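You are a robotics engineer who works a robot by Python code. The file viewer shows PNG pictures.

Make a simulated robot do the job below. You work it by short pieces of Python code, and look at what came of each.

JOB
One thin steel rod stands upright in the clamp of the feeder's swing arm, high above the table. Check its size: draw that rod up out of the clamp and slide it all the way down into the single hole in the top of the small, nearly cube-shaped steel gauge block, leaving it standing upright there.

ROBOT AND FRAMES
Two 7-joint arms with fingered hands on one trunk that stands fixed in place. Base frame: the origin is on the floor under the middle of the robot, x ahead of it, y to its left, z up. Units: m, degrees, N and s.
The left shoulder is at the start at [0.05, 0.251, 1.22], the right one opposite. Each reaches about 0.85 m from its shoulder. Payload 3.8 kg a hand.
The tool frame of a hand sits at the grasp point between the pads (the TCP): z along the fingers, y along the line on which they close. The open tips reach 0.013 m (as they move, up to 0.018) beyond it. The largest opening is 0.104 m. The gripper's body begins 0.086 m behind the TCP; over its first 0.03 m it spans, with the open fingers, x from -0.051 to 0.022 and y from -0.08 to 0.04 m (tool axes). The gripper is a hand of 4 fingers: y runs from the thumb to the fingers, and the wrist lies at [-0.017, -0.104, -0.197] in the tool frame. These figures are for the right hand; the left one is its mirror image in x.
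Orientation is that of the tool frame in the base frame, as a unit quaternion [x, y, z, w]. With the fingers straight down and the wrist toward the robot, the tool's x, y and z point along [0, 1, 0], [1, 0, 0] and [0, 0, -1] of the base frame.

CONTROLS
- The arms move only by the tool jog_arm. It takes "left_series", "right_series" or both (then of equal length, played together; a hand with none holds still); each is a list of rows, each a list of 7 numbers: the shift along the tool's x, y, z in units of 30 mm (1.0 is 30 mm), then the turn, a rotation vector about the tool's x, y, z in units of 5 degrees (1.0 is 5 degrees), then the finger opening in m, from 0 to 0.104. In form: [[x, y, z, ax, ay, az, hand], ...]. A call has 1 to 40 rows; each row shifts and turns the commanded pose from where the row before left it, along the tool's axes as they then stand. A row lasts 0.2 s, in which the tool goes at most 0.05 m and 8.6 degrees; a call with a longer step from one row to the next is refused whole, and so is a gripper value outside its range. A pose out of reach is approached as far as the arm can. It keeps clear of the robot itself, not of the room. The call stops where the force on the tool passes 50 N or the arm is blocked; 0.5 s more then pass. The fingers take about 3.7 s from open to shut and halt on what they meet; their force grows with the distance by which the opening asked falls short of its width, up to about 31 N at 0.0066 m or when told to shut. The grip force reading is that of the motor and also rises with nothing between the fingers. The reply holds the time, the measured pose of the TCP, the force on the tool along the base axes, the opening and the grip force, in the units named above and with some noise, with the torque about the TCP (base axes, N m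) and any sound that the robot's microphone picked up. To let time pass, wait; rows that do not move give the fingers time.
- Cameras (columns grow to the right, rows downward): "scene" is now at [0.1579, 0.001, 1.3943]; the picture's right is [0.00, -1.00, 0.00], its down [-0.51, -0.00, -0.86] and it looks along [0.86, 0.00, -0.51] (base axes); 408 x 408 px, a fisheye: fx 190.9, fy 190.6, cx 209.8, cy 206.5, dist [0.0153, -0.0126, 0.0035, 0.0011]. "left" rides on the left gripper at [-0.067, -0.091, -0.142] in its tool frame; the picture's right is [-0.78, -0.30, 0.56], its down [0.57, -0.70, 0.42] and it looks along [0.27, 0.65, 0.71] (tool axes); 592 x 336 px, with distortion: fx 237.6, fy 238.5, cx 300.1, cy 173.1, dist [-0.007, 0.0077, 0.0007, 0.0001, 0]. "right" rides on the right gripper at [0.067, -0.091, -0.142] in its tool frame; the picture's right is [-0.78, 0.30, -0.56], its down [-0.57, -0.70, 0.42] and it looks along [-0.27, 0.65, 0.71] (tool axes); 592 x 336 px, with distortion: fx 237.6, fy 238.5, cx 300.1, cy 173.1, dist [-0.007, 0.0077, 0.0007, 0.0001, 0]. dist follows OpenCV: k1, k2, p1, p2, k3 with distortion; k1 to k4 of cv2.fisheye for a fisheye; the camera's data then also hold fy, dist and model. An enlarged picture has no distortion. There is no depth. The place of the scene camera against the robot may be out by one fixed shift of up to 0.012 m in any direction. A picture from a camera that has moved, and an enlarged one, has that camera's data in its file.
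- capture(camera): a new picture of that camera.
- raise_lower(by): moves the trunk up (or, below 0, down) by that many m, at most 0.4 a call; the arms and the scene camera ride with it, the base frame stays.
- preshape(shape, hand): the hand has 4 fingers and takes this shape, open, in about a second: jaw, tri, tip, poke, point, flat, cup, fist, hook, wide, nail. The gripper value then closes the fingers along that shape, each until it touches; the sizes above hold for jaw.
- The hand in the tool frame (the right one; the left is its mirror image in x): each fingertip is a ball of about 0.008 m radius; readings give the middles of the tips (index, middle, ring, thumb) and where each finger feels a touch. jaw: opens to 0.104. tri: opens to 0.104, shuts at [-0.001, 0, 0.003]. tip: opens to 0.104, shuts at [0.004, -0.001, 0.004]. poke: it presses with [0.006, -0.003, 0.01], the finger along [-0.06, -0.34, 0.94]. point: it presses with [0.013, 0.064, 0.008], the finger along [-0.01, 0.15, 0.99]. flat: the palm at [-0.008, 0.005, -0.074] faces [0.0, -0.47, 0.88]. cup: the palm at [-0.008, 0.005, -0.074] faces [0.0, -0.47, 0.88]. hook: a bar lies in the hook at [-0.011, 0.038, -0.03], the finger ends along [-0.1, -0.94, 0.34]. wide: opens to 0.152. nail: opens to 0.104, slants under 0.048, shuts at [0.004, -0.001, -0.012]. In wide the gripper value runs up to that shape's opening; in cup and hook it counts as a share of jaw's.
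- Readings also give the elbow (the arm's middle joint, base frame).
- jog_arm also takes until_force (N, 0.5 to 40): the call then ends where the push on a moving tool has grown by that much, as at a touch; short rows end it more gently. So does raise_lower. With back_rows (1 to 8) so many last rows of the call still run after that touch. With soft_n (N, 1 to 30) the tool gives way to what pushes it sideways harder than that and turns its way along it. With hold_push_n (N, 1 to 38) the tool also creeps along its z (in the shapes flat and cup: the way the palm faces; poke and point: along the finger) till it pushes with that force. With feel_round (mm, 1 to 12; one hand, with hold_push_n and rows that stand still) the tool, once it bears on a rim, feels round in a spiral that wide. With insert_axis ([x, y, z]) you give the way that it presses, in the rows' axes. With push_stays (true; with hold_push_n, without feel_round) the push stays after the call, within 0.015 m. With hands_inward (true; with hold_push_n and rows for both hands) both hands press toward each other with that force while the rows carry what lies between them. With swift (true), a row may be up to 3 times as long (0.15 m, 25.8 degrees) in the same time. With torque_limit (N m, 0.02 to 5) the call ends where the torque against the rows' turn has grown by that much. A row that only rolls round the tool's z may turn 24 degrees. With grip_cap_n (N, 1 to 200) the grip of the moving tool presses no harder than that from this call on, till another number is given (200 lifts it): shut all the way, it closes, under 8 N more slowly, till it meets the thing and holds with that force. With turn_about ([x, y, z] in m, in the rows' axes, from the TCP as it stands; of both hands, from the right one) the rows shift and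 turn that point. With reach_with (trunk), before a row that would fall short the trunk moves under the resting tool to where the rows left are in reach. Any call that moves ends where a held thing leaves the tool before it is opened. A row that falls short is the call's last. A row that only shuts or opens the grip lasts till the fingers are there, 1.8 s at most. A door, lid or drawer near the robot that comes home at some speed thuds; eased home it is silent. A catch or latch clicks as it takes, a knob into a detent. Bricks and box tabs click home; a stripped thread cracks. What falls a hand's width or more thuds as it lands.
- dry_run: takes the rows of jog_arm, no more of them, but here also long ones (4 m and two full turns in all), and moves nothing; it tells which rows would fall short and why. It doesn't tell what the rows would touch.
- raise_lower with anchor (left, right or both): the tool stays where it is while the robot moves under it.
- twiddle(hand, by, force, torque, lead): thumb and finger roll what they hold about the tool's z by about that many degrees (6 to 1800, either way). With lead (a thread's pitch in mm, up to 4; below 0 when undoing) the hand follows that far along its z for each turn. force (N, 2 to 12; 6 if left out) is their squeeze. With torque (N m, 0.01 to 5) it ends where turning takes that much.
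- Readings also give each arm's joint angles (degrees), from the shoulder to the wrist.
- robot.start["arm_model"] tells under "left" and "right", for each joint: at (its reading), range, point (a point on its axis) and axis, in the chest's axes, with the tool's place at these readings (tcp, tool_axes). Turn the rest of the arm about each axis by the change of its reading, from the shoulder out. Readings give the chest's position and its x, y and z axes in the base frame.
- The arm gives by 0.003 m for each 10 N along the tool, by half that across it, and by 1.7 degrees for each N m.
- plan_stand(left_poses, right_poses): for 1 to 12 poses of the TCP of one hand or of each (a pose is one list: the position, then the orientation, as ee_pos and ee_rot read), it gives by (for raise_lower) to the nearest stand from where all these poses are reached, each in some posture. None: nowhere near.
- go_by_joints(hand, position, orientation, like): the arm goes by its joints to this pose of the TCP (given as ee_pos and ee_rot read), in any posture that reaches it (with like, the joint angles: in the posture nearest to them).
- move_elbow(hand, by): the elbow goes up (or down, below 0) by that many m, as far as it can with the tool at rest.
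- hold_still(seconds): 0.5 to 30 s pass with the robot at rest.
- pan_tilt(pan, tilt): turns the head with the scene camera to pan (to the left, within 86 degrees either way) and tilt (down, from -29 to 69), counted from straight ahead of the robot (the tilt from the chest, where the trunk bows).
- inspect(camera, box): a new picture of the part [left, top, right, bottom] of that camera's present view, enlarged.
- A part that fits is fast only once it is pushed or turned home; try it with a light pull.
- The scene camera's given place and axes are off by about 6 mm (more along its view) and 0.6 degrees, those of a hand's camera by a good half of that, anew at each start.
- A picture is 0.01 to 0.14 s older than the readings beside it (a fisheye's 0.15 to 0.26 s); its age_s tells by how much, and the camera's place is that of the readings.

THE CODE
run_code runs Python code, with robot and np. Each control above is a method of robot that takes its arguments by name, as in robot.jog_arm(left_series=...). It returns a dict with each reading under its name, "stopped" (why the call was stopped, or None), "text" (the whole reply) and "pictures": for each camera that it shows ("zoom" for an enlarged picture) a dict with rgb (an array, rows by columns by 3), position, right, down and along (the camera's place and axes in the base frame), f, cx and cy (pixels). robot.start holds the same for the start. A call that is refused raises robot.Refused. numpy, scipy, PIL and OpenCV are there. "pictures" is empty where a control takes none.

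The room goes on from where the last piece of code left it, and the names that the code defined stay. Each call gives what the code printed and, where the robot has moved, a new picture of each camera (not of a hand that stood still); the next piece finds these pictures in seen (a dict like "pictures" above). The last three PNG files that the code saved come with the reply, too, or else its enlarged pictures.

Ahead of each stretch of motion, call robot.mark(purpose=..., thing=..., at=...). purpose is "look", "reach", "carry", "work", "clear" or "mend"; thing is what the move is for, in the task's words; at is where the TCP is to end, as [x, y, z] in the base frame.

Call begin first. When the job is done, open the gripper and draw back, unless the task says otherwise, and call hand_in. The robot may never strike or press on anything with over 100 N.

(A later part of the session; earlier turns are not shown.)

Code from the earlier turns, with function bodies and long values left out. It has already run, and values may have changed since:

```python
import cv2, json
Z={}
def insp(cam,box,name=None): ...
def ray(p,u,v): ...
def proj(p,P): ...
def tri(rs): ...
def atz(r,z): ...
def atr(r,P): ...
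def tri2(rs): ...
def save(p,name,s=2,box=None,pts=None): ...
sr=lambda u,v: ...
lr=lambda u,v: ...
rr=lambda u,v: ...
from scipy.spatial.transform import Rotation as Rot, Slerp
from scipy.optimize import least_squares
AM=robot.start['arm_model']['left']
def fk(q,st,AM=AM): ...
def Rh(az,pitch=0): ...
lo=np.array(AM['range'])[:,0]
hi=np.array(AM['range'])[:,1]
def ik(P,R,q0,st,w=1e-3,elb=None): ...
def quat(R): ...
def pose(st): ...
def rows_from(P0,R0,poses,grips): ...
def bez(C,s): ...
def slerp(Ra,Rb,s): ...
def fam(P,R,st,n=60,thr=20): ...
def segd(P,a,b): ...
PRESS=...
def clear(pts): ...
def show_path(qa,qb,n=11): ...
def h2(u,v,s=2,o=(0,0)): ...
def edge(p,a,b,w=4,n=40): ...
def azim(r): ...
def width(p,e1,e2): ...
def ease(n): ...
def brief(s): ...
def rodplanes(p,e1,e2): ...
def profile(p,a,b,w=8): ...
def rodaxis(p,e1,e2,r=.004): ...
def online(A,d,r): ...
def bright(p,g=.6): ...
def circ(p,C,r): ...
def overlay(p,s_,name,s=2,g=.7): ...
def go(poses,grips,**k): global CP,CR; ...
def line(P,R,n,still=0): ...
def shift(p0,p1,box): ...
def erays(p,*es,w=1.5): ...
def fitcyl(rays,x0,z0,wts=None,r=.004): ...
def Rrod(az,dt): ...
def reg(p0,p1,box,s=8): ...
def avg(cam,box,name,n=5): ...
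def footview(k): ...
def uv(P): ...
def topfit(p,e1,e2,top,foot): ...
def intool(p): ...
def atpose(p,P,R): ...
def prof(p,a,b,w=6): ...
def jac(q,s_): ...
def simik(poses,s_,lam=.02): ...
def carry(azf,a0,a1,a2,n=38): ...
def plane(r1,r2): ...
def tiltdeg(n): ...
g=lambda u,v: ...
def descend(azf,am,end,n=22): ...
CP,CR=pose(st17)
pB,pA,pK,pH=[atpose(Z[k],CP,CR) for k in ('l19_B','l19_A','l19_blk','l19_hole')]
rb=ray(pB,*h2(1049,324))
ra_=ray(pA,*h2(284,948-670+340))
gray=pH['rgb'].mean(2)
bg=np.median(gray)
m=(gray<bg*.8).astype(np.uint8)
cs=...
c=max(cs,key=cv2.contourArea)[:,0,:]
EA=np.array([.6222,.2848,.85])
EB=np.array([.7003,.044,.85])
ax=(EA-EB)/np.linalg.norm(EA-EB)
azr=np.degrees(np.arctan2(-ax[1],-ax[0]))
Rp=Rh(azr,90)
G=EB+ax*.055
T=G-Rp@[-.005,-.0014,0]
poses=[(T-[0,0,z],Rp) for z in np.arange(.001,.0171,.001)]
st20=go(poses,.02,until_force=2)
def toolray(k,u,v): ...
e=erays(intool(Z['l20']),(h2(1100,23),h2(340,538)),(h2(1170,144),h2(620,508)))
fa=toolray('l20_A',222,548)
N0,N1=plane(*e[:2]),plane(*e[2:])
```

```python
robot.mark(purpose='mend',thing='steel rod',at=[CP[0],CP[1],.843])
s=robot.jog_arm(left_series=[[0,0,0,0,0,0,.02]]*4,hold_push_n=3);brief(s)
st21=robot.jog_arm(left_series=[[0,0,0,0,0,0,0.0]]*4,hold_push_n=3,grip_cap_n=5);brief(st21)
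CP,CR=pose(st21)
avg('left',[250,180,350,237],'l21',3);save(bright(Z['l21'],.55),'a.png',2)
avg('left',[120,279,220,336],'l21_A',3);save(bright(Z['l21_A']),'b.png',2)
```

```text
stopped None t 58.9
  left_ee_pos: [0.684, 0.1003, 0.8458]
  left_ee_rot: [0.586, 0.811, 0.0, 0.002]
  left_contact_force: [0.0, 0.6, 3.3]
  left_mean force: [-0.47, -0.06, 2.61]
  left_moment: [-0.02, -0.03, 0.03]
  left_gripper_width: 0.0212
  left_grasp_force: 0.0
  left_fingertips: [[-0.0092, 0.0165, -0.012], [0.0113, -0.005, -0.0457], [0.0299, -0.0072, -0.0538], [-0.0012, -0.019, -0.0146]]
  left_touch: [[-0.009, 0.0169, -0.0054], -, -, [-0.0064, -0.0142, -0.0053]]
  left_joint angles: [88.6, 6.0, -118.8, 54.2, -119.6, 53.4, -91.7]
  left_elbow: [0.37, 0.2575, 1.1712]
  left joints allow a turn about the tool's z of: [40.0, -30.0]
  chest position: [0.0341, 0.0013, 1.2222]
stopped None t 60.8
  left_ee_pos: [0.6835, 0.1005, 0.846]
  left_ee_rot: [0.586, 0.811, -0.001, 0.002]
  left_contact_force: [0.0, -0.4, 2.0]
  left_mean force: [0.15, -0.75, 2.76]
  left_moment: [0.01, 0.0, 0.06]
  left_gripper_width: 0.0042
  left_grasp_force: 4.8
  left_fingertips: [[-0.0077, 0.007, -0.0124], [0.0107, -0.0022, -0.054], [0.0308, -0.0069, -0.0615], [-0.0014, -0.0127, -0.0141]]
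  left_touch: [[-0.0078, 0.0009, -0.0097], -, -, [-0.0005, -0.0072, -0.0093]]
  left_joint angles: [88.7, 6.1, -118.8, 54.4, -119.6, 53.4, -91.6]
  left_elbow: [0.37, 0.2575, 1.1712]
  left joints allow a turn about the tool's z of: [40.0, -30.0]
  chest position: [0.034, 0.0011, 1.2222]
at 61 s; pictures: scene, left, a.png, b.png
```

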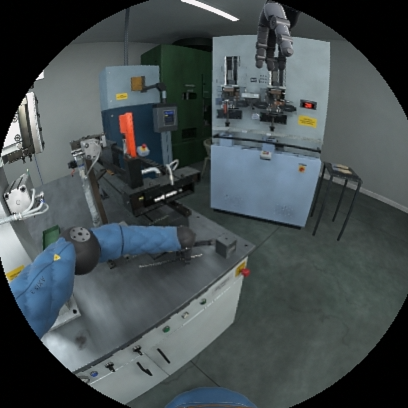

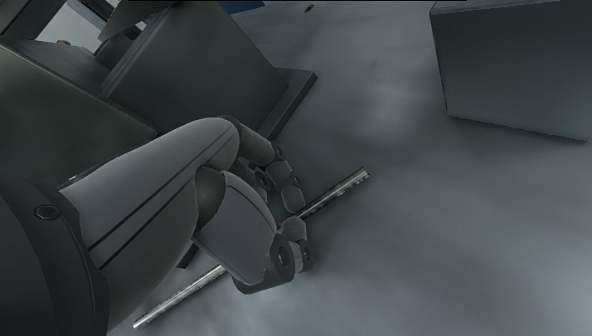

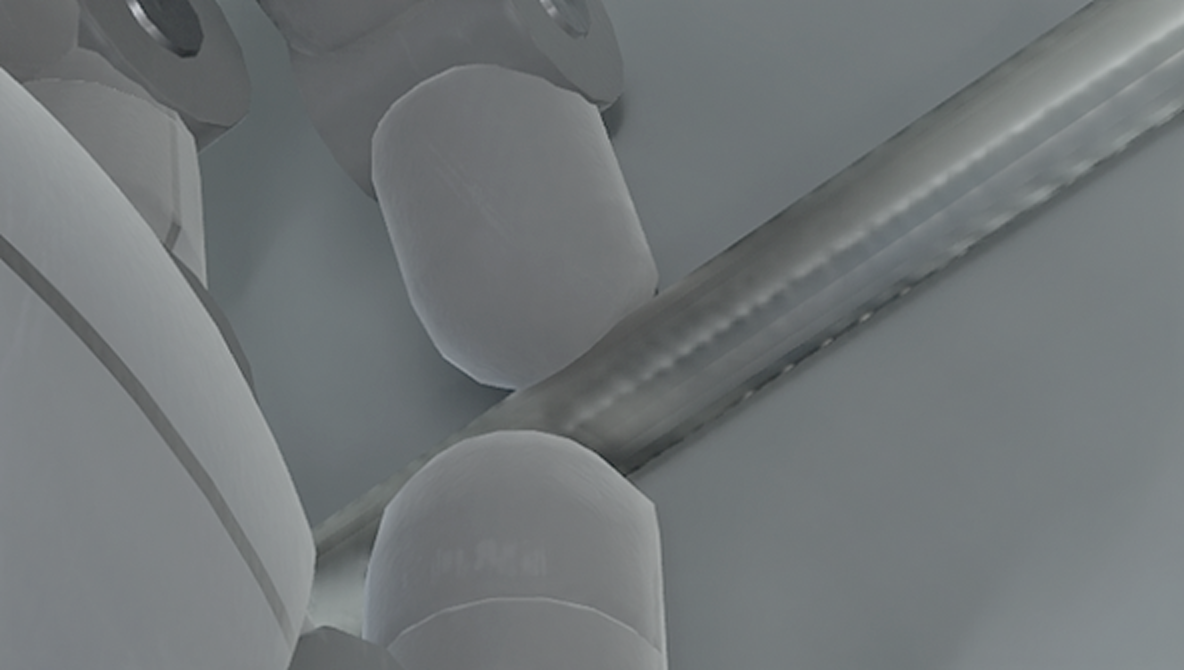

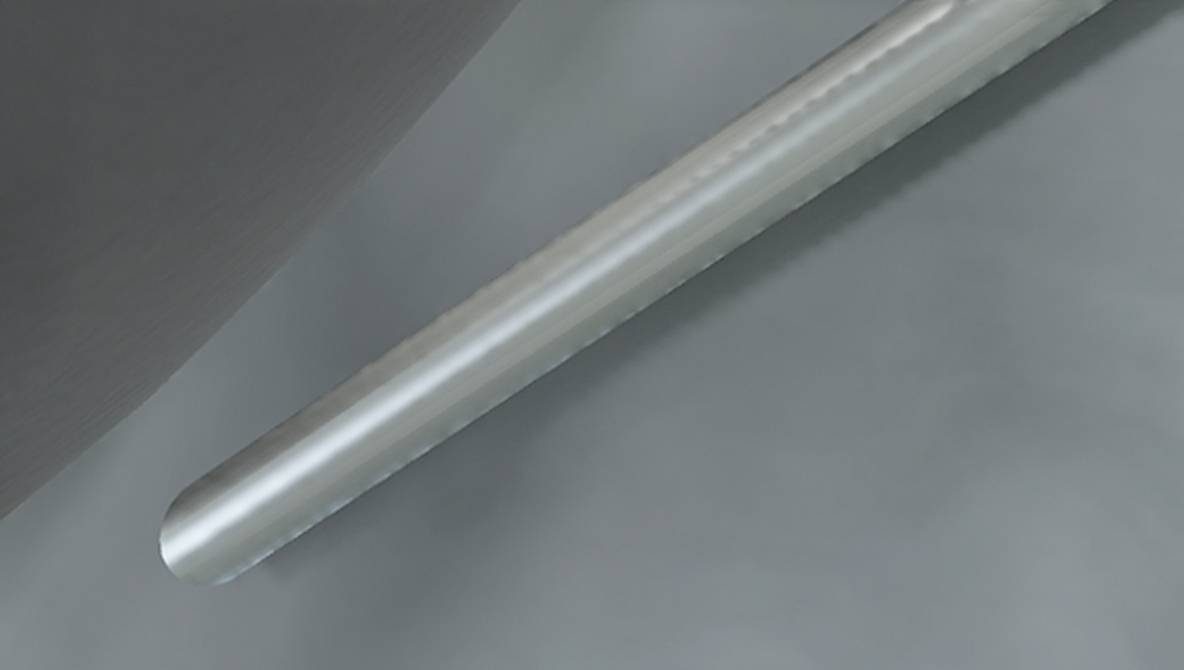

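```python
Gt=np.array([-.004,-.003,-.0093]);G0=CP+CR@Gt;LF=.192;print(G0)
def pv(th,sh,az=azr,dz=0):
    R=Rh(az,90-th);return (G0+sh+[0,0,LF*np.sin(np.radians(th))-.004*(1-np.cos(np.radians(th)))+dz]-R@Gt,R)
poses=[pv(t,-ax*d) for t,d in [(.5,0),(1.5,.001),(3,.004),(4.5,.008),(5.5,.011),(6,.012)]];poses+=[poses[-1]]*3
robot.mark(purpose='mend',thing='steel rod',at=poses[-1][0].tolist())
st22=go(poses,0.0);brief(st22)
avg('left',[250,180,350,237],'l22',2);save(bright(Z['l22'],.55),'a.png',2)
avg('scene',[130,220,210,300],'s22',2);save(Z['s22'],'b.png',2)
```

```text
[0.6819 0.0958 0.8553]
stopped None t 62.9
  left_ee_pos: [0.6876, 0.0873, 0.8628]
  left_ee_rot: [0.588, 0.807, -0.031, 0.04]
  left_contact_force: [-0.3, -0.2, -0.6]
  left_mean force: [-0.04, 0.14, -0.67]
  left_moment: [0.01, -0.01, 0.03]
  left_gripper_width: 0.0029
  left_grasp_force: 4.7
  left_fingertips: [[-0.0084, 0.0059, -0.0118], [0.0107, -0.004, -0.0545], [0.0296, -0.0059, -0.0622], [0.0, -0.0121, -0.0127]]
  left_touch: [[-0.0043, 0.0003, -0.0072], -, -, [0.0005, -0.0064, -0.0094]]
  left_joint angles: [90.1, 8.5, -117.0, 57.9, -120.0, 50.7, -89.3]
  left_elbow: [0.3699, 0.2732, 1.1823]
  left joints allow a turn about the tool's z of: [40.0, -40.0]
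  chest position: [0.0344, 0.0013, 1.2221]
at 63 s; pictures: scene, left, a.png, b.png
```

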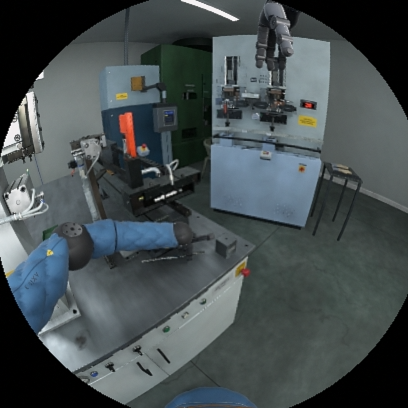

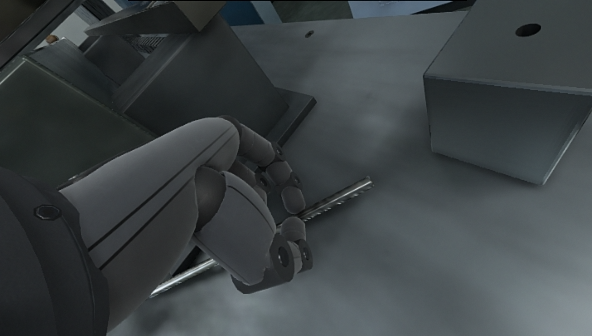

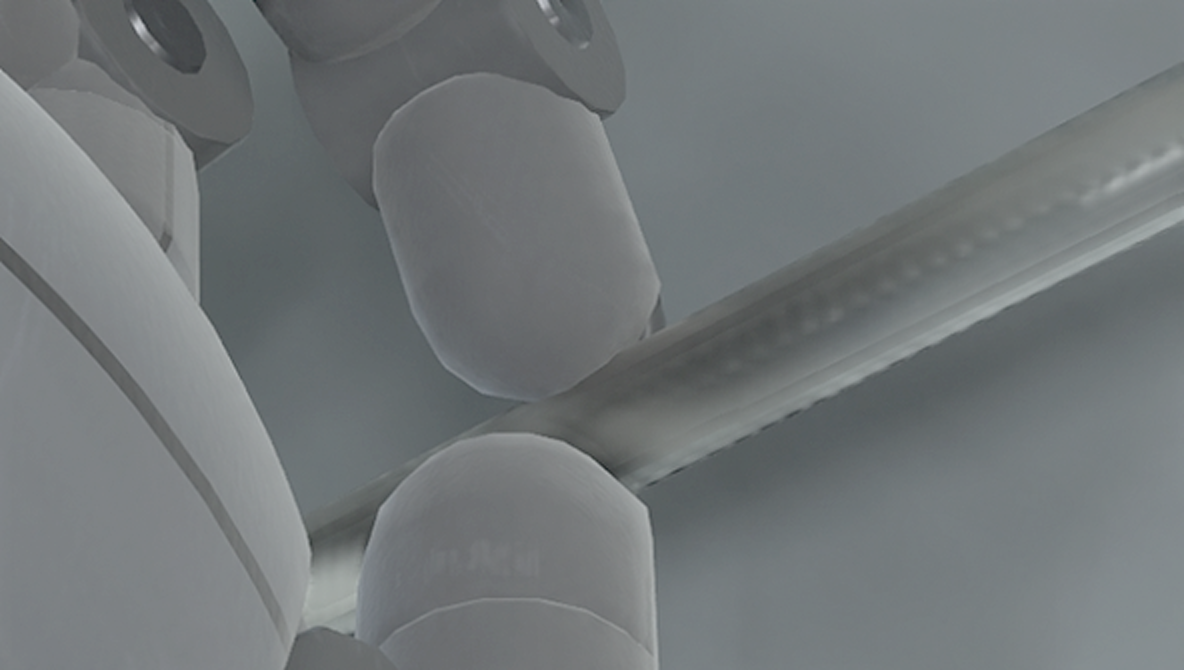

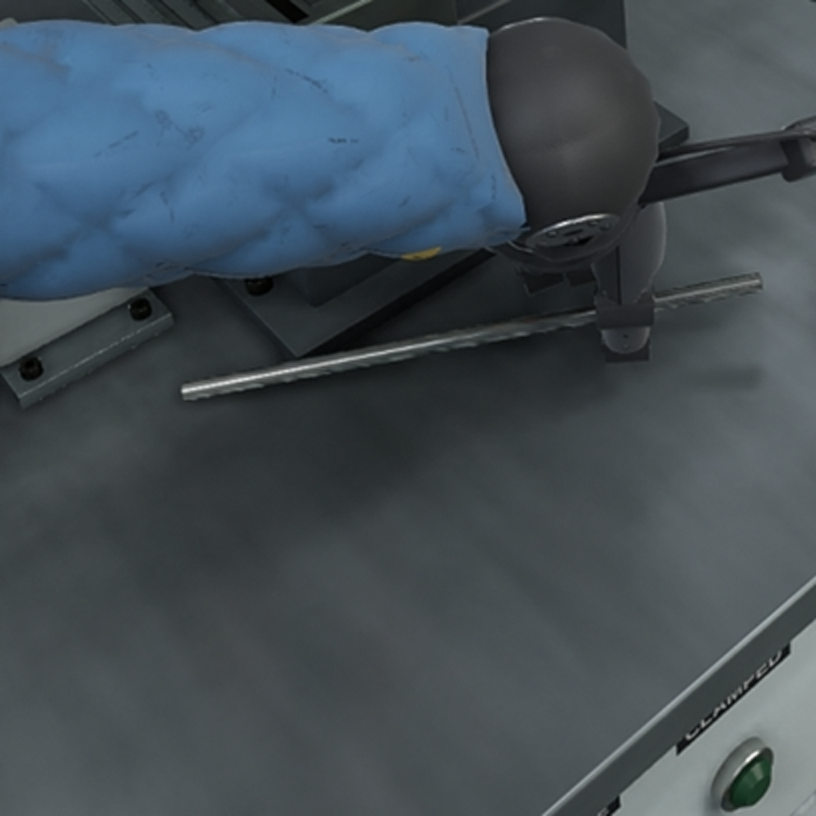

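```python
L22=robot.capture(camera='left')['pictures']['left']
Bt=atz(ray(intool(L22),370.5,181.5),-.0055);M=atz(ray(intool(Z['l22']),*h2(600,440)),-.0055);At_=atz(ray(intool(L22),160,289),-.0055)
print(Bt,M,At_,np.degrees(np.arctan2((At_-Bt)[1],(At_-Bt)[0])))
Gt=np.array([-.003,-.003,-.008])
def pv(th,xy,az,psi,dz=0):
    R=Rh(az,90-th)@Rot.from_euler('z',-psi,degrees=True).as_matrix()
    return (np.array([xy[0],xy[1],.8545+LF*np.sin(np.radians(th))-.004*(1-np.cos(np.radians(th)))+dz])-R@Gt,R)
G1=CP+CR@Gt;p0=pv(6,G1,azr-9,9);print(p0[0]-CP,np.degrees(Rot.from_matrix(p0[1].T@CR).as_rotvec()))
poses=[pv(6+19*s,G1+np.array([-.004,-.032,0])*s,azr-9+8*min(1,1.5*s),9+9*min(1,1.5*s)) for s in ease(12)];poses+=[poses[-1]]*2
Q,E=simik(poses,st22);print(Q[-1].round(0),E.max())
robot.mark(purpose='mend',thing='steel rod',at=poses[-1][0].tolist())
st23=go(poses,0.0);brief(st23)
avg('left',[250,180,350,237],'l23',2);save(bright(Z['l23'],.55),'a.png',2)
avg('scene',[140,205,220,285],'s23',2);save(Z['s23'],'b.png',2)
```

```text
[-0.0587 -0.0093 -0.0055] [-0.0037 -0.0022 -0.0055] [ 0.1633  0.0202 -0.0055] 7.55641864197861
[-0.0001 -0.      0.0005] [-0.9369 -0.0737  0.0491]
[  94.   13. -110.   68. -120.   54.  -66.] 3.89275738207577e-11
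stopped None t 65.8
  left_ee_pos: [0.6829, 0.0525, 0.9243]
  left_ee_rot: [0.454, 0.865, -0.155, 0.149]
  left_contact_force: [-0.2, -1.2, 0.1]
  left_mean force: [0.03, -0.3, -0.71]
  left_moment: [-0.03, 0.03, 0.0]
  left_gripper_width: 0.002
  left_grasp_force: 5.3
  left_fingertips: [[-0.0084, 0.0059, -0.0118], [0.0108, -0.0029, -0.0557], [0.0299, -0.0053, -0.0629], [0.0, -0.0113, -0.0143]]
  left_touch: [[-0.0022, 0.0007, -0.0056], -, -, [-0.0035, -0.0058, -0.0083]]
  left_joint angles: [93.5, 13.6, -109.7, 68.4, -120.1, 53.8, -66.1]
  left_elbow: [0.3676, 0.3012, 1.2066]
  left joints allow a turn about the tool's z of: [100.0, -50.0]
  chest position: [0.0344, 0.0013, 1.2221]
at 66 s; pictures: scene, left, a.png, b.png
```

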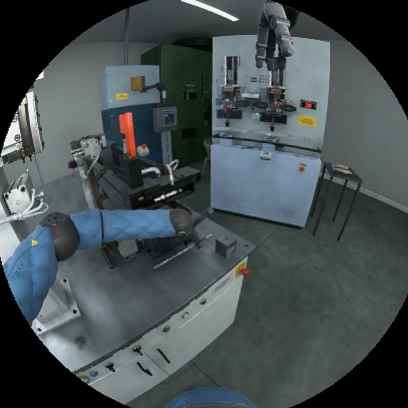

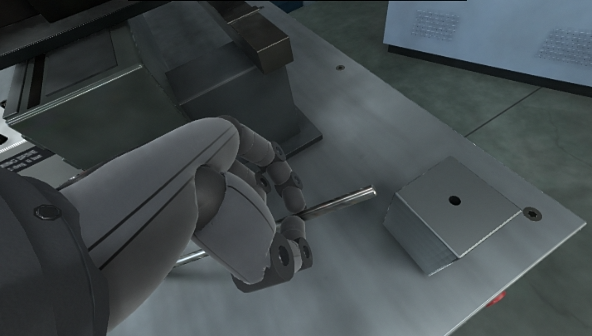

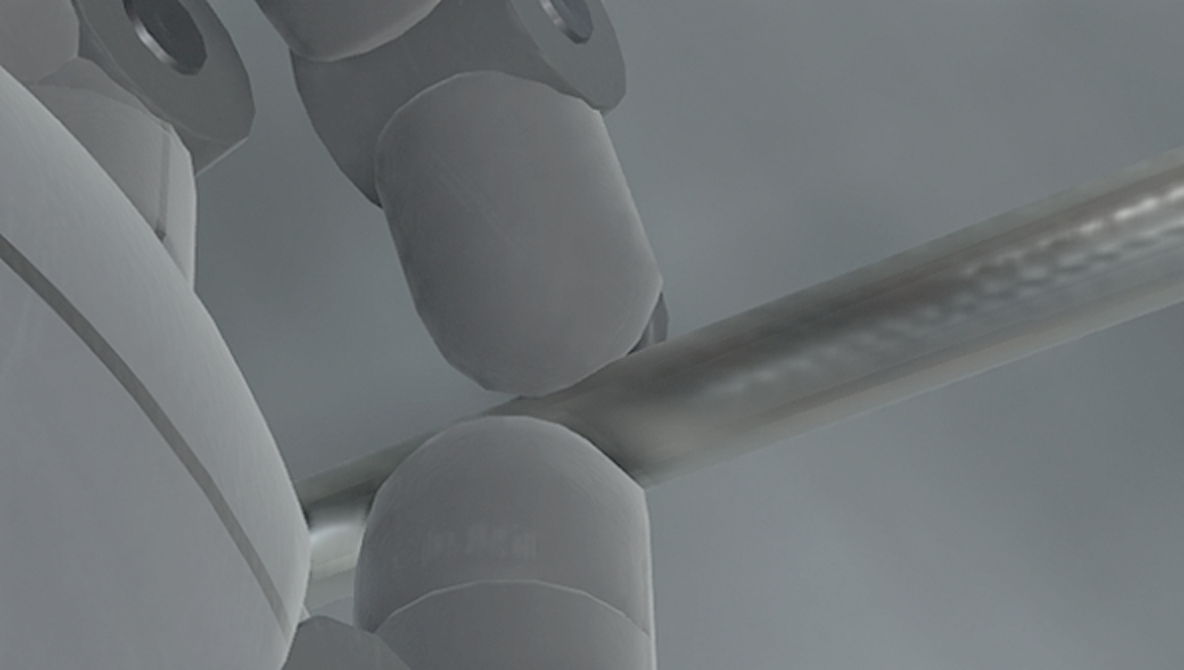

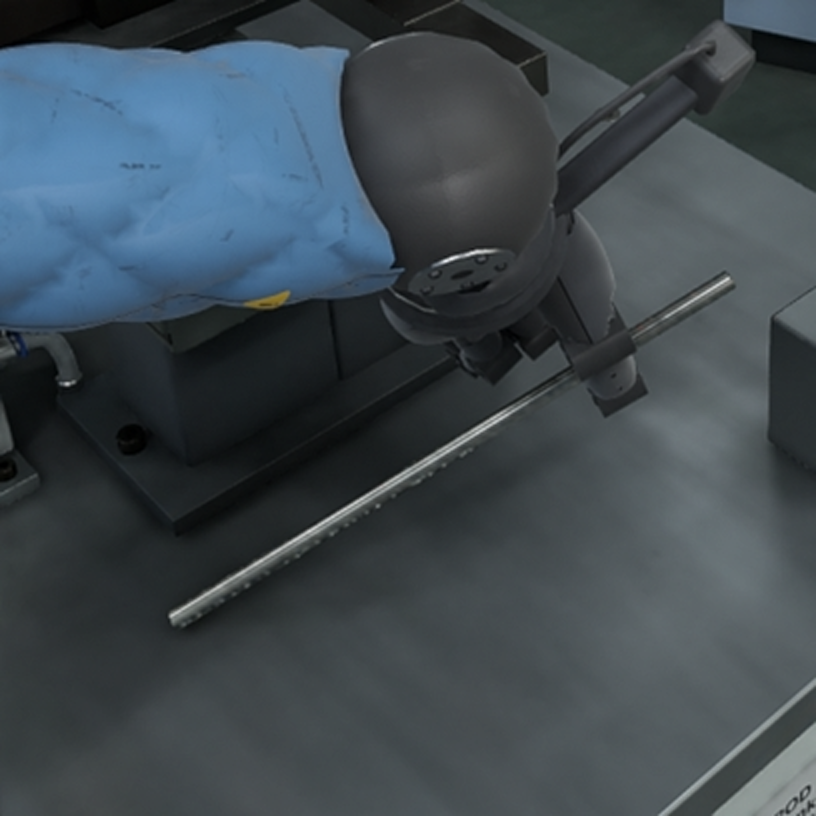

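```python
ZT=.8505;Phole=np.array([.7235,-.053,.9205])
known=[(ray(Z['s18'],*g(191,557)),np.array([.622,.282,.8545])),(ray(Z['s18'],*g(919,387)),np.array([.699,.0445,.8545])),(ray(Z['s16'],*g(535,411)),Phole)]
def calib(known):
    def f(x): return np.concatenate([np.cross(P-o-x,d)*1000 for (o,d),P in known]+[x*100])
    s=least_squares(f,np.zeros(3),x_scale=.001);print(s.x,np.abs(s.fun).max());return s.x
OS=calib(known)
def sray(p,u,v): o,d=ray(p,u,v);return o+OS,d
Foot=atz(sray(Z['s23'],*h2(173,620)),ZT+.0036);G2=CP+CR@Gt;v=G2-Foot;print(Foot,G2,np.linalg.norm(v),np.degrees(np.arcsin(v[2]/np.linalg.norm(v))),np.degrees(np.arctan2(v[1],v[0])),'in tool',CR.T@(-v/np.linalg.norm(v)))
print('len',np.linalg.norm(online(Foot,v/np.linalg.norm(v),sray(Z['s23'],*h2(730,279)))-Foot))
AR=robot.start['arm_model']['right']
def Rr(az): return Rot.from_euler('z',az,degrees=True).as_matrix()@np.array([[0,0,1],[0,-1,0],[1,0,0.]]).T
def ikr(P,R,q0,s_):
    def f(q):
        p,r,pts=fk(q,s_,AR);return np.concatenate([(p-P)*10,Rot.from_matrix(r@R.T).as_rotvec()*2,1e-3*np.radians(q-q0)])
    s=least_squares(f,np.clip(q0,lo+.1,hi-.1),bounds=(lo,hi));return s.x,np.abs(s.fun[:6]).max()
qr0=np.array(st23['right_joint angles'])
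for az in (75,60):
    qb,e=ikr(np.array([.675,.05,.998])-Rr(az)[:,2]*.06+[0,0,.01],Rr(az),np.array([95,10,-125,70,-45,-35,-110.]),st23);print(az,qb.round(0),e)
    for s in np.linspace(0,1,9):
        p,R,pts=fk(qr0+(qb-qr0)*s,st23,AR);print('  ',p.round(3),pts[5].round(2),pts[3].round(2),R[:,2].round(2))
    for P in ([.675,.05,.998],[.7235,-.053,1.08],[.7235,-.053,1.0]):
        qb,e=ikr(np.array(P),Rr(az),qb,st23);print('   ->',qb.round(0),round(e,4))
```

```text
[0.0004 0.0115 0.0077] 1.1531820388177498
[0.6204 0.2216 0.8541] [0.6813 0.0532 0.9353] 0.19663655820686882 24.37968572587769 -70.11951190827722 in tool [ 0.9643  0.2647 -0.0103]
len 0.2516643610990462
75 [  91.   21. -130.   79.  -57.  -45. -110.] 1.1369073812317189e-07
   [ 0.493 -0.099  1.491] [ 0.39 -0.12  1.69] [ 0.26 -0.27  1.47] [ 0.  0. -1.]
   [ 0.567 -0.056  1.441] [ 0.45 -0.11  1.62] [ 0.29 -0.28  1.44] [ 0.08  0.15 -0.99]
   [ 0.624 -0.015  1.384] [ 0.5  -0.1   1.55] [ 0.31 -0.29  1.41] [ 0.11  0.31 -0.94]
   [0.663 0.021 1.321] [ 0.54 -0.1   1.46] [ 0.33 -0.3   1.37] [ 0.11  0.49 -0.86]
   [0.685 0.047 1.256] [ 0.57 -0.11  1.37] [ 0.35 -0.3   1.34] [ 0.08  0.67 -0.74]
   [0.694 0.059 1.192] [ 0.58 -0.12  1.27] [ 0.36 -0.31  1.3 ] [ 0.07  0.81 -0.58]
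   [0.692 0.055 1.129] [ 0.57 -0.13  1.17] [ 0.36 -0.32  1.26] [ 0.08  0.92 -0.38]
   [0.681 0.032 1.068] [ 0.55 -0.15  1.08] [ 0.36 -0.33  1.22] [ 0.15  0.97 -0.18]
   [ 0.659 -0.008  1.008] [ 0.51 -0.17  0.99] [ 0.36 -0.34  1.19] [0.26 0.97 0.  ]
   -> [  88.   11. -128.   68.  -53.  -42. -110.] 0.0
   -> [  99.   22. -131.   69.  -68.  -35.  -91.] 0.0
   -> [  88.   17. -133.   57.  -74.  -40.  -85.] 0.0
60 [  92.   17. -131.   89.  -31.  -61. -131.] 5.637230357193047e-07
   [ 0.493 -0.099  1.491] [ 0.39 -0.12  1.69] [ 0.26 -0.27  1.47] [ 0.  0. -1.]
   [ 0.557 -0.035  1.439] [ 0.44 -0.1   1.62] [ 0.29 -0.28  1.44] [ 0.07  0.15 -0.99]
   [0.598 0.026 1.382] [ 0.49 -0.09  1.54] [ 0.31 -0.28  1.41] [ 0.06  0.34 -0.94]
   [0.62  0.078 1.324] [ 0.53 -0.08  1.46] [ 0.33 -0.29  1.37] [ 0.01  0.55 -0.83]
   [0.631 0.112 1.268] [ 0.55 -0.07  1.36] [ 0.35 -0.3   1.34] [-0.04  0.74 -0.67]
   [0.641 0.122 1.214] [ 0.55 -0.08  1.26] [ 0.36 -0.3   1.3 ] [-0.03  0.89 -0.45]
   [0.651 0.107 1.154] [ 0.54 -0.09  1.17] [ 0.37 -0.31  1.26] [ 0.07  0.97 -0.24]
   [0.656 0.065 1.085] [ 0.51 -0.1   1.07] [ 0.37 -0.32  1.23] [ 0.26  0.96 -0.07]
   [ 0.645 -0.002  1.008] [ 0.46 -0.12  0.99] [ 0.36 -0.32  1.19] [0.5  0.87 0.  ]
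   -> [  88.    8. -128.   74.  -28.  -56. -130.] 0.0
   -> [  99.   22. -129.   79.  -33.  -44. -125.] 0.0
   -> [  89.   18. -130.   69.  -42.  -47. -117.] 0.0
at 66 s; pictures: none, as the robot has not moved
```

```python
LF=.1962
PRESS+= [np.array(p) for p in ([.45,.41,1.21],[.42,.44,1.22],[.40,.457,1.22],[.36,.49,1.22],[.44,.43,1.28])]
def sim2(poses,s_,side,P0,R0,lam=.02):
    A=AM if side=='left' else AR
    def jac(q):
        p,R,_=fk(q,s_,A);J=np.zeros((6,7))
        for i in range(7):
            dq=np.array(q,float);dq[i]+=.05;p2,R2,_=fk(dq,s_,A)
            J[:3,i]=(p2-p)/np.radians(.05);J[3:,i]=Rot.from_matrix(R2@R.T).as_rotvec()/np.radians(.05)
        return p,R,J
    q=np.array(s_[side+'_joint angles'],float);p0,r0,_=fk(q,s_,A);dp=p0-P0;dR=r0@R0.T;Q=[q.copy()];E=[0]
    for P,R in poses:
        for it in range(8):
            p,r,J=jac(q);e=np.r_[P+dp-p,.3*Rot.from_matrix(dR@R@r.T).as_rotvec()];J[3:]*=.3
            Ji=J.T@np.linalg.inv(J@J.T+lam**2*np.eye(6))
            gq=np.radians(np.clip(lo+25-q,0,None)-np.clip(q-hi+25,0,None))*.1
            q=np.clip(q+np.degrees(Ji@e+(np.eye(7)-Ji@J)@gq),lo,hi)
        Q.append(q.copy());E.append(np.linalg.norm(e))
    return np.array(Q),np.array(E)
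p0=pv(25,G2,azr-1,18);d0=CP-p0[0];print(d0,np.degrees(Rot.from_matrix(p0[1].T@CR).as_rotvec()))
Gend=np.array([.672,.055,0]);lposes=[]
for s in ease(24):
    P,R=pv(25+65*s,G2+(Gend-G2)*s,azr-1+3*s,18-2*s,dz=.0015*s**3);lposes.append((P+d0*(1-s),R))
Q,E=sim2(lposes,st23,'left',CP,CR);print(Q[-1].round(0),np.abs(np.diff(Q,axis=0)).max(0).round(0),E.max(),min(clear(fk(q,st23)[2]) for q in Q),fk(Q[-1],st23)[2][[3,5]])
print(robot.dry_run(left_series=rows_from(CP,CR,lposes,[0]*40))['text'])
RP=np.array(st23['right_ee_pos']);RR=Rot.from_quat(st23['right_ee_rot']).as_matrix()
azq=72;rend=np.array([.672,.055,1.005])-Rr(azq)[:,2]*.075
for am in (60,72,85,95):
    rposes=[]
    for s in ease(26):
        az=bez([[90],[am],[azq]],s)[0];R=Rr(az)@Rot.from_euler('y',-90*(1-min(1,s*1.1)),degrees=True).as_matrix()
        rposes.append((bez([RP,[.60,-.11,1.25],[.63,-.08,1.05],rend],s),R))
    Q,E=sim2(rposes,st23,'right',RP,RR);print(am,np.degrees(Rot.from_matrix(RR.T@rposes[0][1]).magnitude()).round(1),Q[-1].round(0),np.abs(np.diff(Q,axis=0)).max(0).round(0),E.max().round(4),robot.dry_run(right_series=rows_from(RP,RR,rposes,[.05]*40))['text'][:150])
```

```text
[ 0.      0.     -0.0018] [0. 0. 0.]
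[  50.   28.  -51.   87. -152.   21.  -55.] [5. 2. 6. 2. 4. 2. 4.] 0.00011688842674045124 0.093 [[0.2748 0.3816 1.0278]
 [0.509  0.1982 1.0589]]
every row is in reach
left fingertips at the last pose, as now bent (base frame): [[0.68, 0.062, 1.048], [0.652, 0.099, 1.033], [0.643, 0.103, 1.015], [0.662, 0.058, 1.045]]
60 0.6 [  35.   16.  -37.   85. -142.   10.  -97.] [16.  8. 17.  6. 12.  7. 14.] 0.0258 every row is in reach
right fingertips at the last pose, as now bent (base frame): [[0.705, -0.032, 1.018], [0.706, -0.032, 0.995], [0.704, -0.035, 0.
72 0.5 [  35.   17.  -37.   85. -144.   10.  -96.] [12.  6. 12.  6. 12.  7.  9.] 0.0002 every row is in reach
right fingertips at the last pose, as now bent (base frame): [[0.705, -0.033, 1.018], [0.707, -0.032, 0.995], [0.704, -0.035, 0.
85 0.5 [  35.   17.  -37.   85. -144.   10.  -95.] [10.  5.  9.  6. 11.  8.  8.] 0.0001 every row is in reach
right fingertips at the last pose, as now bent (base frame): [[0.705, -0.033, 1.018], [0.707, -0.032, 0.995], [0.705, -0.035, 0.
95 0.5 [  35.   17.  -37.   85. -144.   10.  -95.] [ 9.  5.  8.  6. 10.  8.  8.] 0.0 every row is in reach
right fingertips at the last pose, as now bent (base frame): [[0.705, -0.033, 1.018], [0.707, -0.032, 0.995], [0.704, -0.036, 0.
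at 66 s; pictures: scene
```

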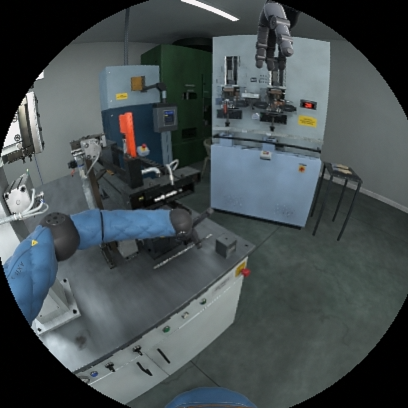

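```python
robot.mark(purpose='mend',thing='steel rod',at=lposes[-1][0].tolist())
st24=go(lposes+[lposes[-1]]*2,0.0);brief(st24)
avg('left',[250,180,350,237],'l24',2);save(bright(Z['l24'],.55),'a.png',2)
avg('scene',[160,195,235,270],'s24',2);save(Z['s24'],'b.png',2.5)
avg('right',[110,140,250,230],'r24',2);save(Z['r24'],'c.png',2)
```

```text
stopped None t 71.7
  left_ee_pos: [0.6784, 0.0476, 1.0432]
  left_ee_rot: [0.323, 0.63, -0.483, 0.516]
  left_contact_force: [-0.6, 0.3, -1.0]
  left_mean force: [0.02, -0.02, -0.88]
  left_moment: [-0.02, 0.0, 0.02]
  left_gripper_width: 0.0029
  left_grasp_force: 4.7
  left_fingertips: [[-0.0084, 0.0059, -0.0118], [0.0108, -0.0029, -0.0557], [0.0299, -0.0053, -0.0629], [-0.0012, -0.0124, -0.0122]]
  left_touch: [[-0.0032, 0.0007, -0.0065], -, -, [-0.0026, -0.0059, -0.009]]
  left_joint angles: [55.5, 30.9, -60.0, 87.1, -162.4, 18.2, -37.5]
  left_elbow: [0.282, 0.3921, 1.0503]
  left joints allow a turn about the tool's z of: [90.0, -110.0]
  chest position: [0.0329, 0.0017, 1.2213]
at 72 s; pictures: scene, left, a.png, b.png, c.png
```

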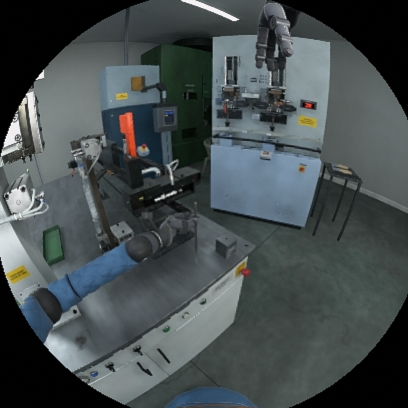

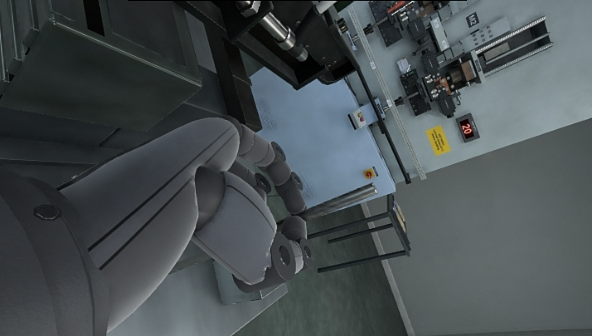

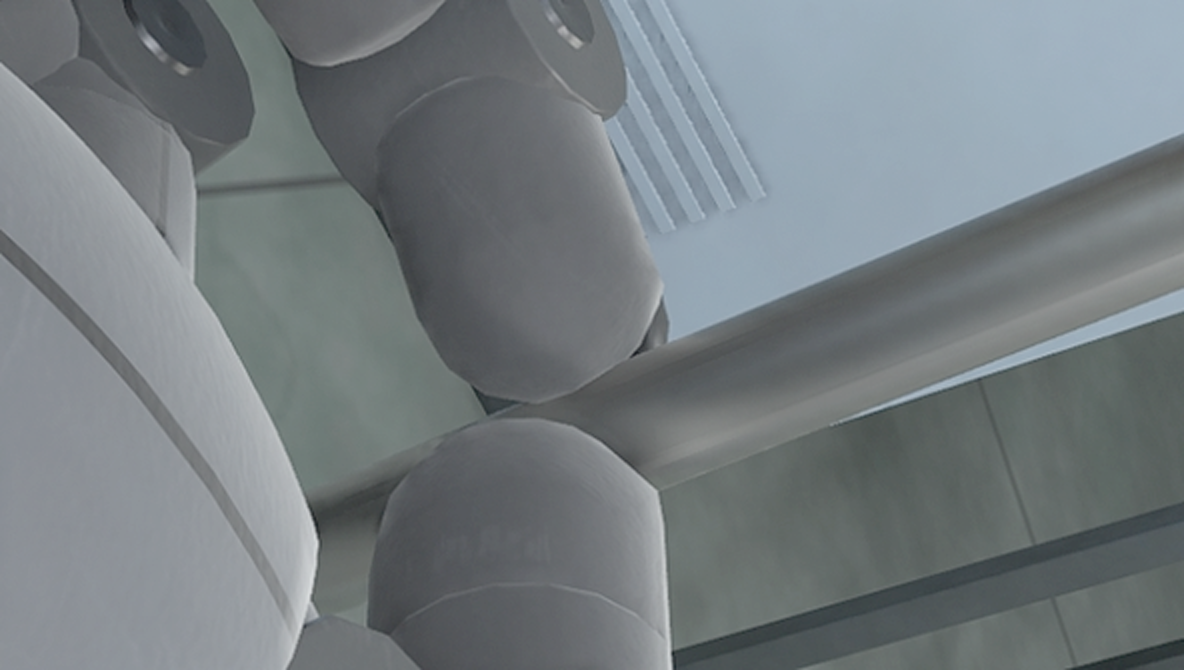

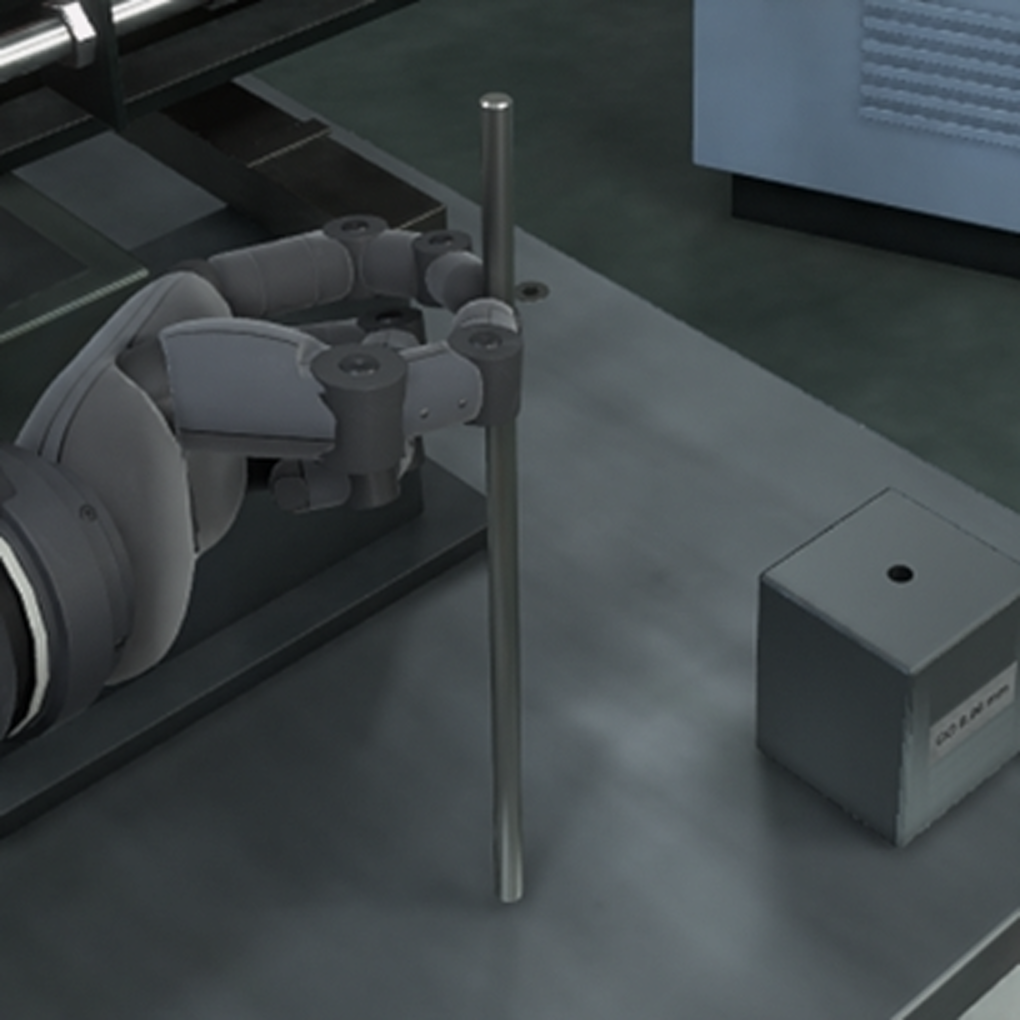

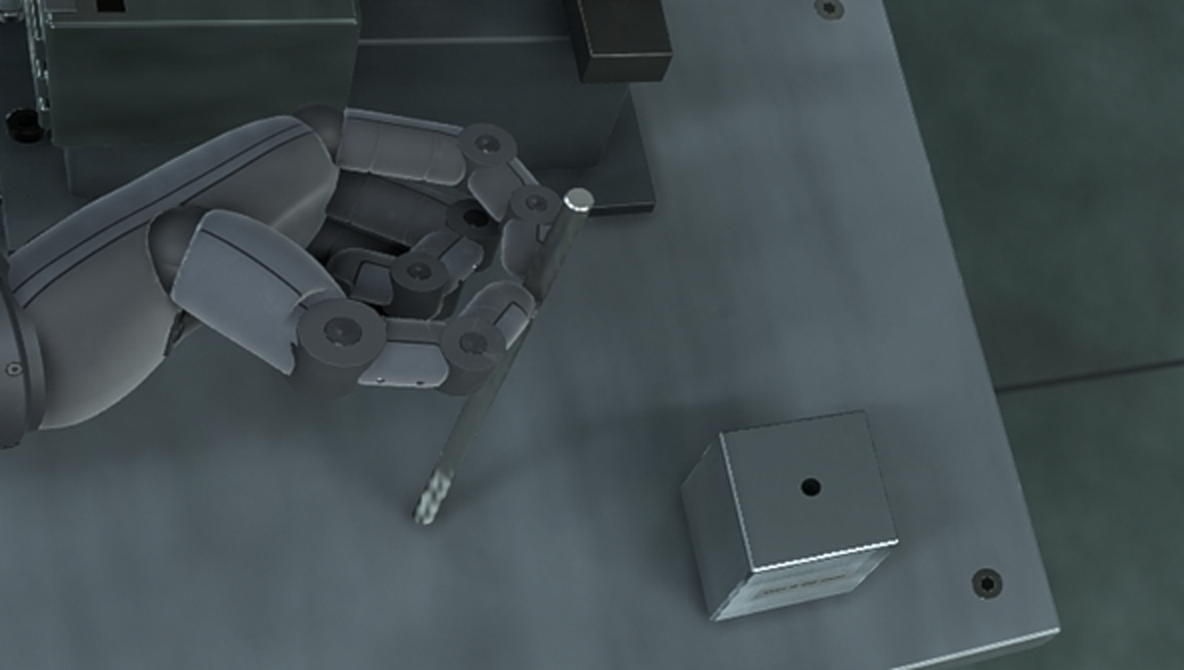

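```python
OR=calib([(ray(Z['r18'],*h2(128,228)),np.array([.622,.282,.8545])),(ray(Z['r18'],*h2(1061,464)),np.array([.699,.0445,.8545])),(ray(Z['r24'],*h2(811,487)),Phole)])
def rray(p,u,v): o,d=ray(p,u,v);return o+OR,d
print('top',tri([sray(Z['s24'],*g(496,100)),rray(Z['r24'],*h2(579,199))]),'foot',tri([sray(Z['s24'],*g(511,894)),rray(Z['r24'],*h2(425,514))]),CP+CR@Gt)
print(atz(sray(Z['s24'],*g(496,100)),1.102),atz(sray(Z['s24'],*g(511,894)),.852),atz(rray(Z['r24'],*h2(579,199)),1.102),atz(rray(Z['r24'],*h2(425,514)),.852))
box=np.array([[x,y,z] for x in (-.051,0,.025) for y in np.linspace(-.069,.075,9) for z in (-.129,-.06,.012)]+[[.067,-.091,-.142]])
qr0=np.array(st24['right_joint angles']);r0,r1=np.array([.672,.055,.85]),np.array([.672,.055,1.105])
for az,back in [(72,.10),(80,.08),(80,.10),(85,.08),(85,.1)]:
    end=np.array([.672,.055,1.01])-Rr(az)[:,2]*back
    qb,e=ikr(end,Rr(az),np.array([95,25,-122,80,-55,-35,-110.]),st24);dm=[];zm=[]
    for s in np.linspace(0,1,30):
        p,R,pts=fk(qr0+(qb-qr0)*s,st24,AR);W=p+box@R.T;dm.append(min(segd(w,r0,r1) for w in W));zm.append(W[:,2].min())
    print(az,back,end,qb.round(0),round(min(dm),3),round(min(zm),3))
```

```text
[-0.0044  0.0121  0.0112] 1.7484644817689632
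top (array([0.6779, 0.0596, 1.1076]), [1.8, 1.8]) foot (array([0.657 , 0.062 , 0.8556]), [0.2, 0.2]) [0.672  0.055  1.0482]
[0.6873 0.0586 1.102 ] [0.6602 0.0621 0.852 ] [0.681  0.0623 1.102 ] [0.6581 0.0626 0.852 ]
72 0.1 [ 0.6411 -0.0401  1.01  ] [  90.   29. -126.   87.  -55.  -45. -119.] 0.018 0.959
80 0.08 [ 0.6581 -0.0238  1.01  ] [  90.   24. -127.   76.  -72.  -40.  -99.] 0.021 0.959
80 0.1 [ 0.6546 -0.0435  1.01  ] [  91.   27. -128.   77.  -74.  -40.  -98.] 0.035 0.959
85 0.08 [ 0.665  -0.0247  1.01  ] [  92.   21. -133.   69.  -82.  -42.  -84.] 0.026 0.959
85 0.1 [ 0.6633 -0.0446  1.01  ] [  93.   23. -135.   70.  -83.  -44.  -82.] 0.039 0.959
at 72 s; pictures: none, as the robot has not moved
```

```python
azq=80;end=np.array([.670,.055,1.005])-Rr(azq)[:,2]*.10
qb,e=ikr(end,Rr(azq),np.array([95,25,-122,80,-55,-35,-110.]),st24)
robot.mark(purpose='mend',thing='steel rod',at=[.668,.052,1.0])
s=robot.preshape(shape='tri',hand='right')
st25=robot.go_by_joints(hand='right',position=end.tolist(),orientation=quat(Rr(azq)),like=qb.tolist());print(st25['text'])
RP,RR=end.copy(),Rr(azq)
R25=robot.capture(camera='right')['pictures']['right'];save(R25,'a.png',2)
avg('scene',[165,195,240,270],'s25',2);save(Z['s25'],'b.png',2.5)
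avg('left',[250,180,350,237],'l25',2);save(bright(Z['l25'],.55),'c.png',2)
```

```text
time_s: 77.5
left_ee_pos: [0.6783, 0.0472, 1.0433]
left_ee_rot: [0.323, 0.63, -0.483, 0.515]
left_contact_force: [-0.2, -0.3, -1.9]
left_moment: [-0.01, -0.06, -0.01]
left_gripper_width: 0.0021
left_grasp_force: 4.7
left_shape: nail
left_fingertips: [[-0.0084, 0.0059, -0.0118], [0.0108, -0.0029, -0.0557], [0.0299, -0.0053, -0.0629], [0.0005, -0.0118, -0.0146]]
left_touch: [[-0.0029, 0.0003, -0.0055], -, -, [-0.0022, -0.0062, -0.0098]]
left_joint angles: [55.4, 30.9, -59.9, 87.2, -162.5, 18.3, -37.4]
left_elbow: [0.282, 0.3921, 1.0503]
right_ee_pos: [0.6531, -0.0434, 1.0051]
right_ee_rot: [0.541, 0.454, 0.541, -0.456]
right_contact_force: [0.4, 0.8, -0.6]
right_moment: [0.01, 0.0, 0.01]
right_gripper_width: 0.1038
right_grasp_force: 0.0
right_shape: tri
right_fingertips: [[0.0118, 0.0587, 0.0028], [-0.0113, 0.0605, 0.0041], [-0.0296, -0.0072, -0.0535], [-0.0012, -0.0598, 0.0008]]
right_joint angles: [88.1, 28.7, -124.2, 78.5, -75.7, -38.4, -100.0]
right_elbow: [0.3405, -0.3853, 1.1716]
trunk travel left (down, up): [-0.372, 0.384]
chest position: [0.0333, 0.0012, 1.2211]
chest axes: [[0.9966, 0.0, -0.082], [0.0, 1.0, 0.0], [0.082, 0.0, 0.9966]]
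head pan, tilt: [0.1, 30.7]
at 78 s; pictures: scene, right, a.png, b.png, c.png
```

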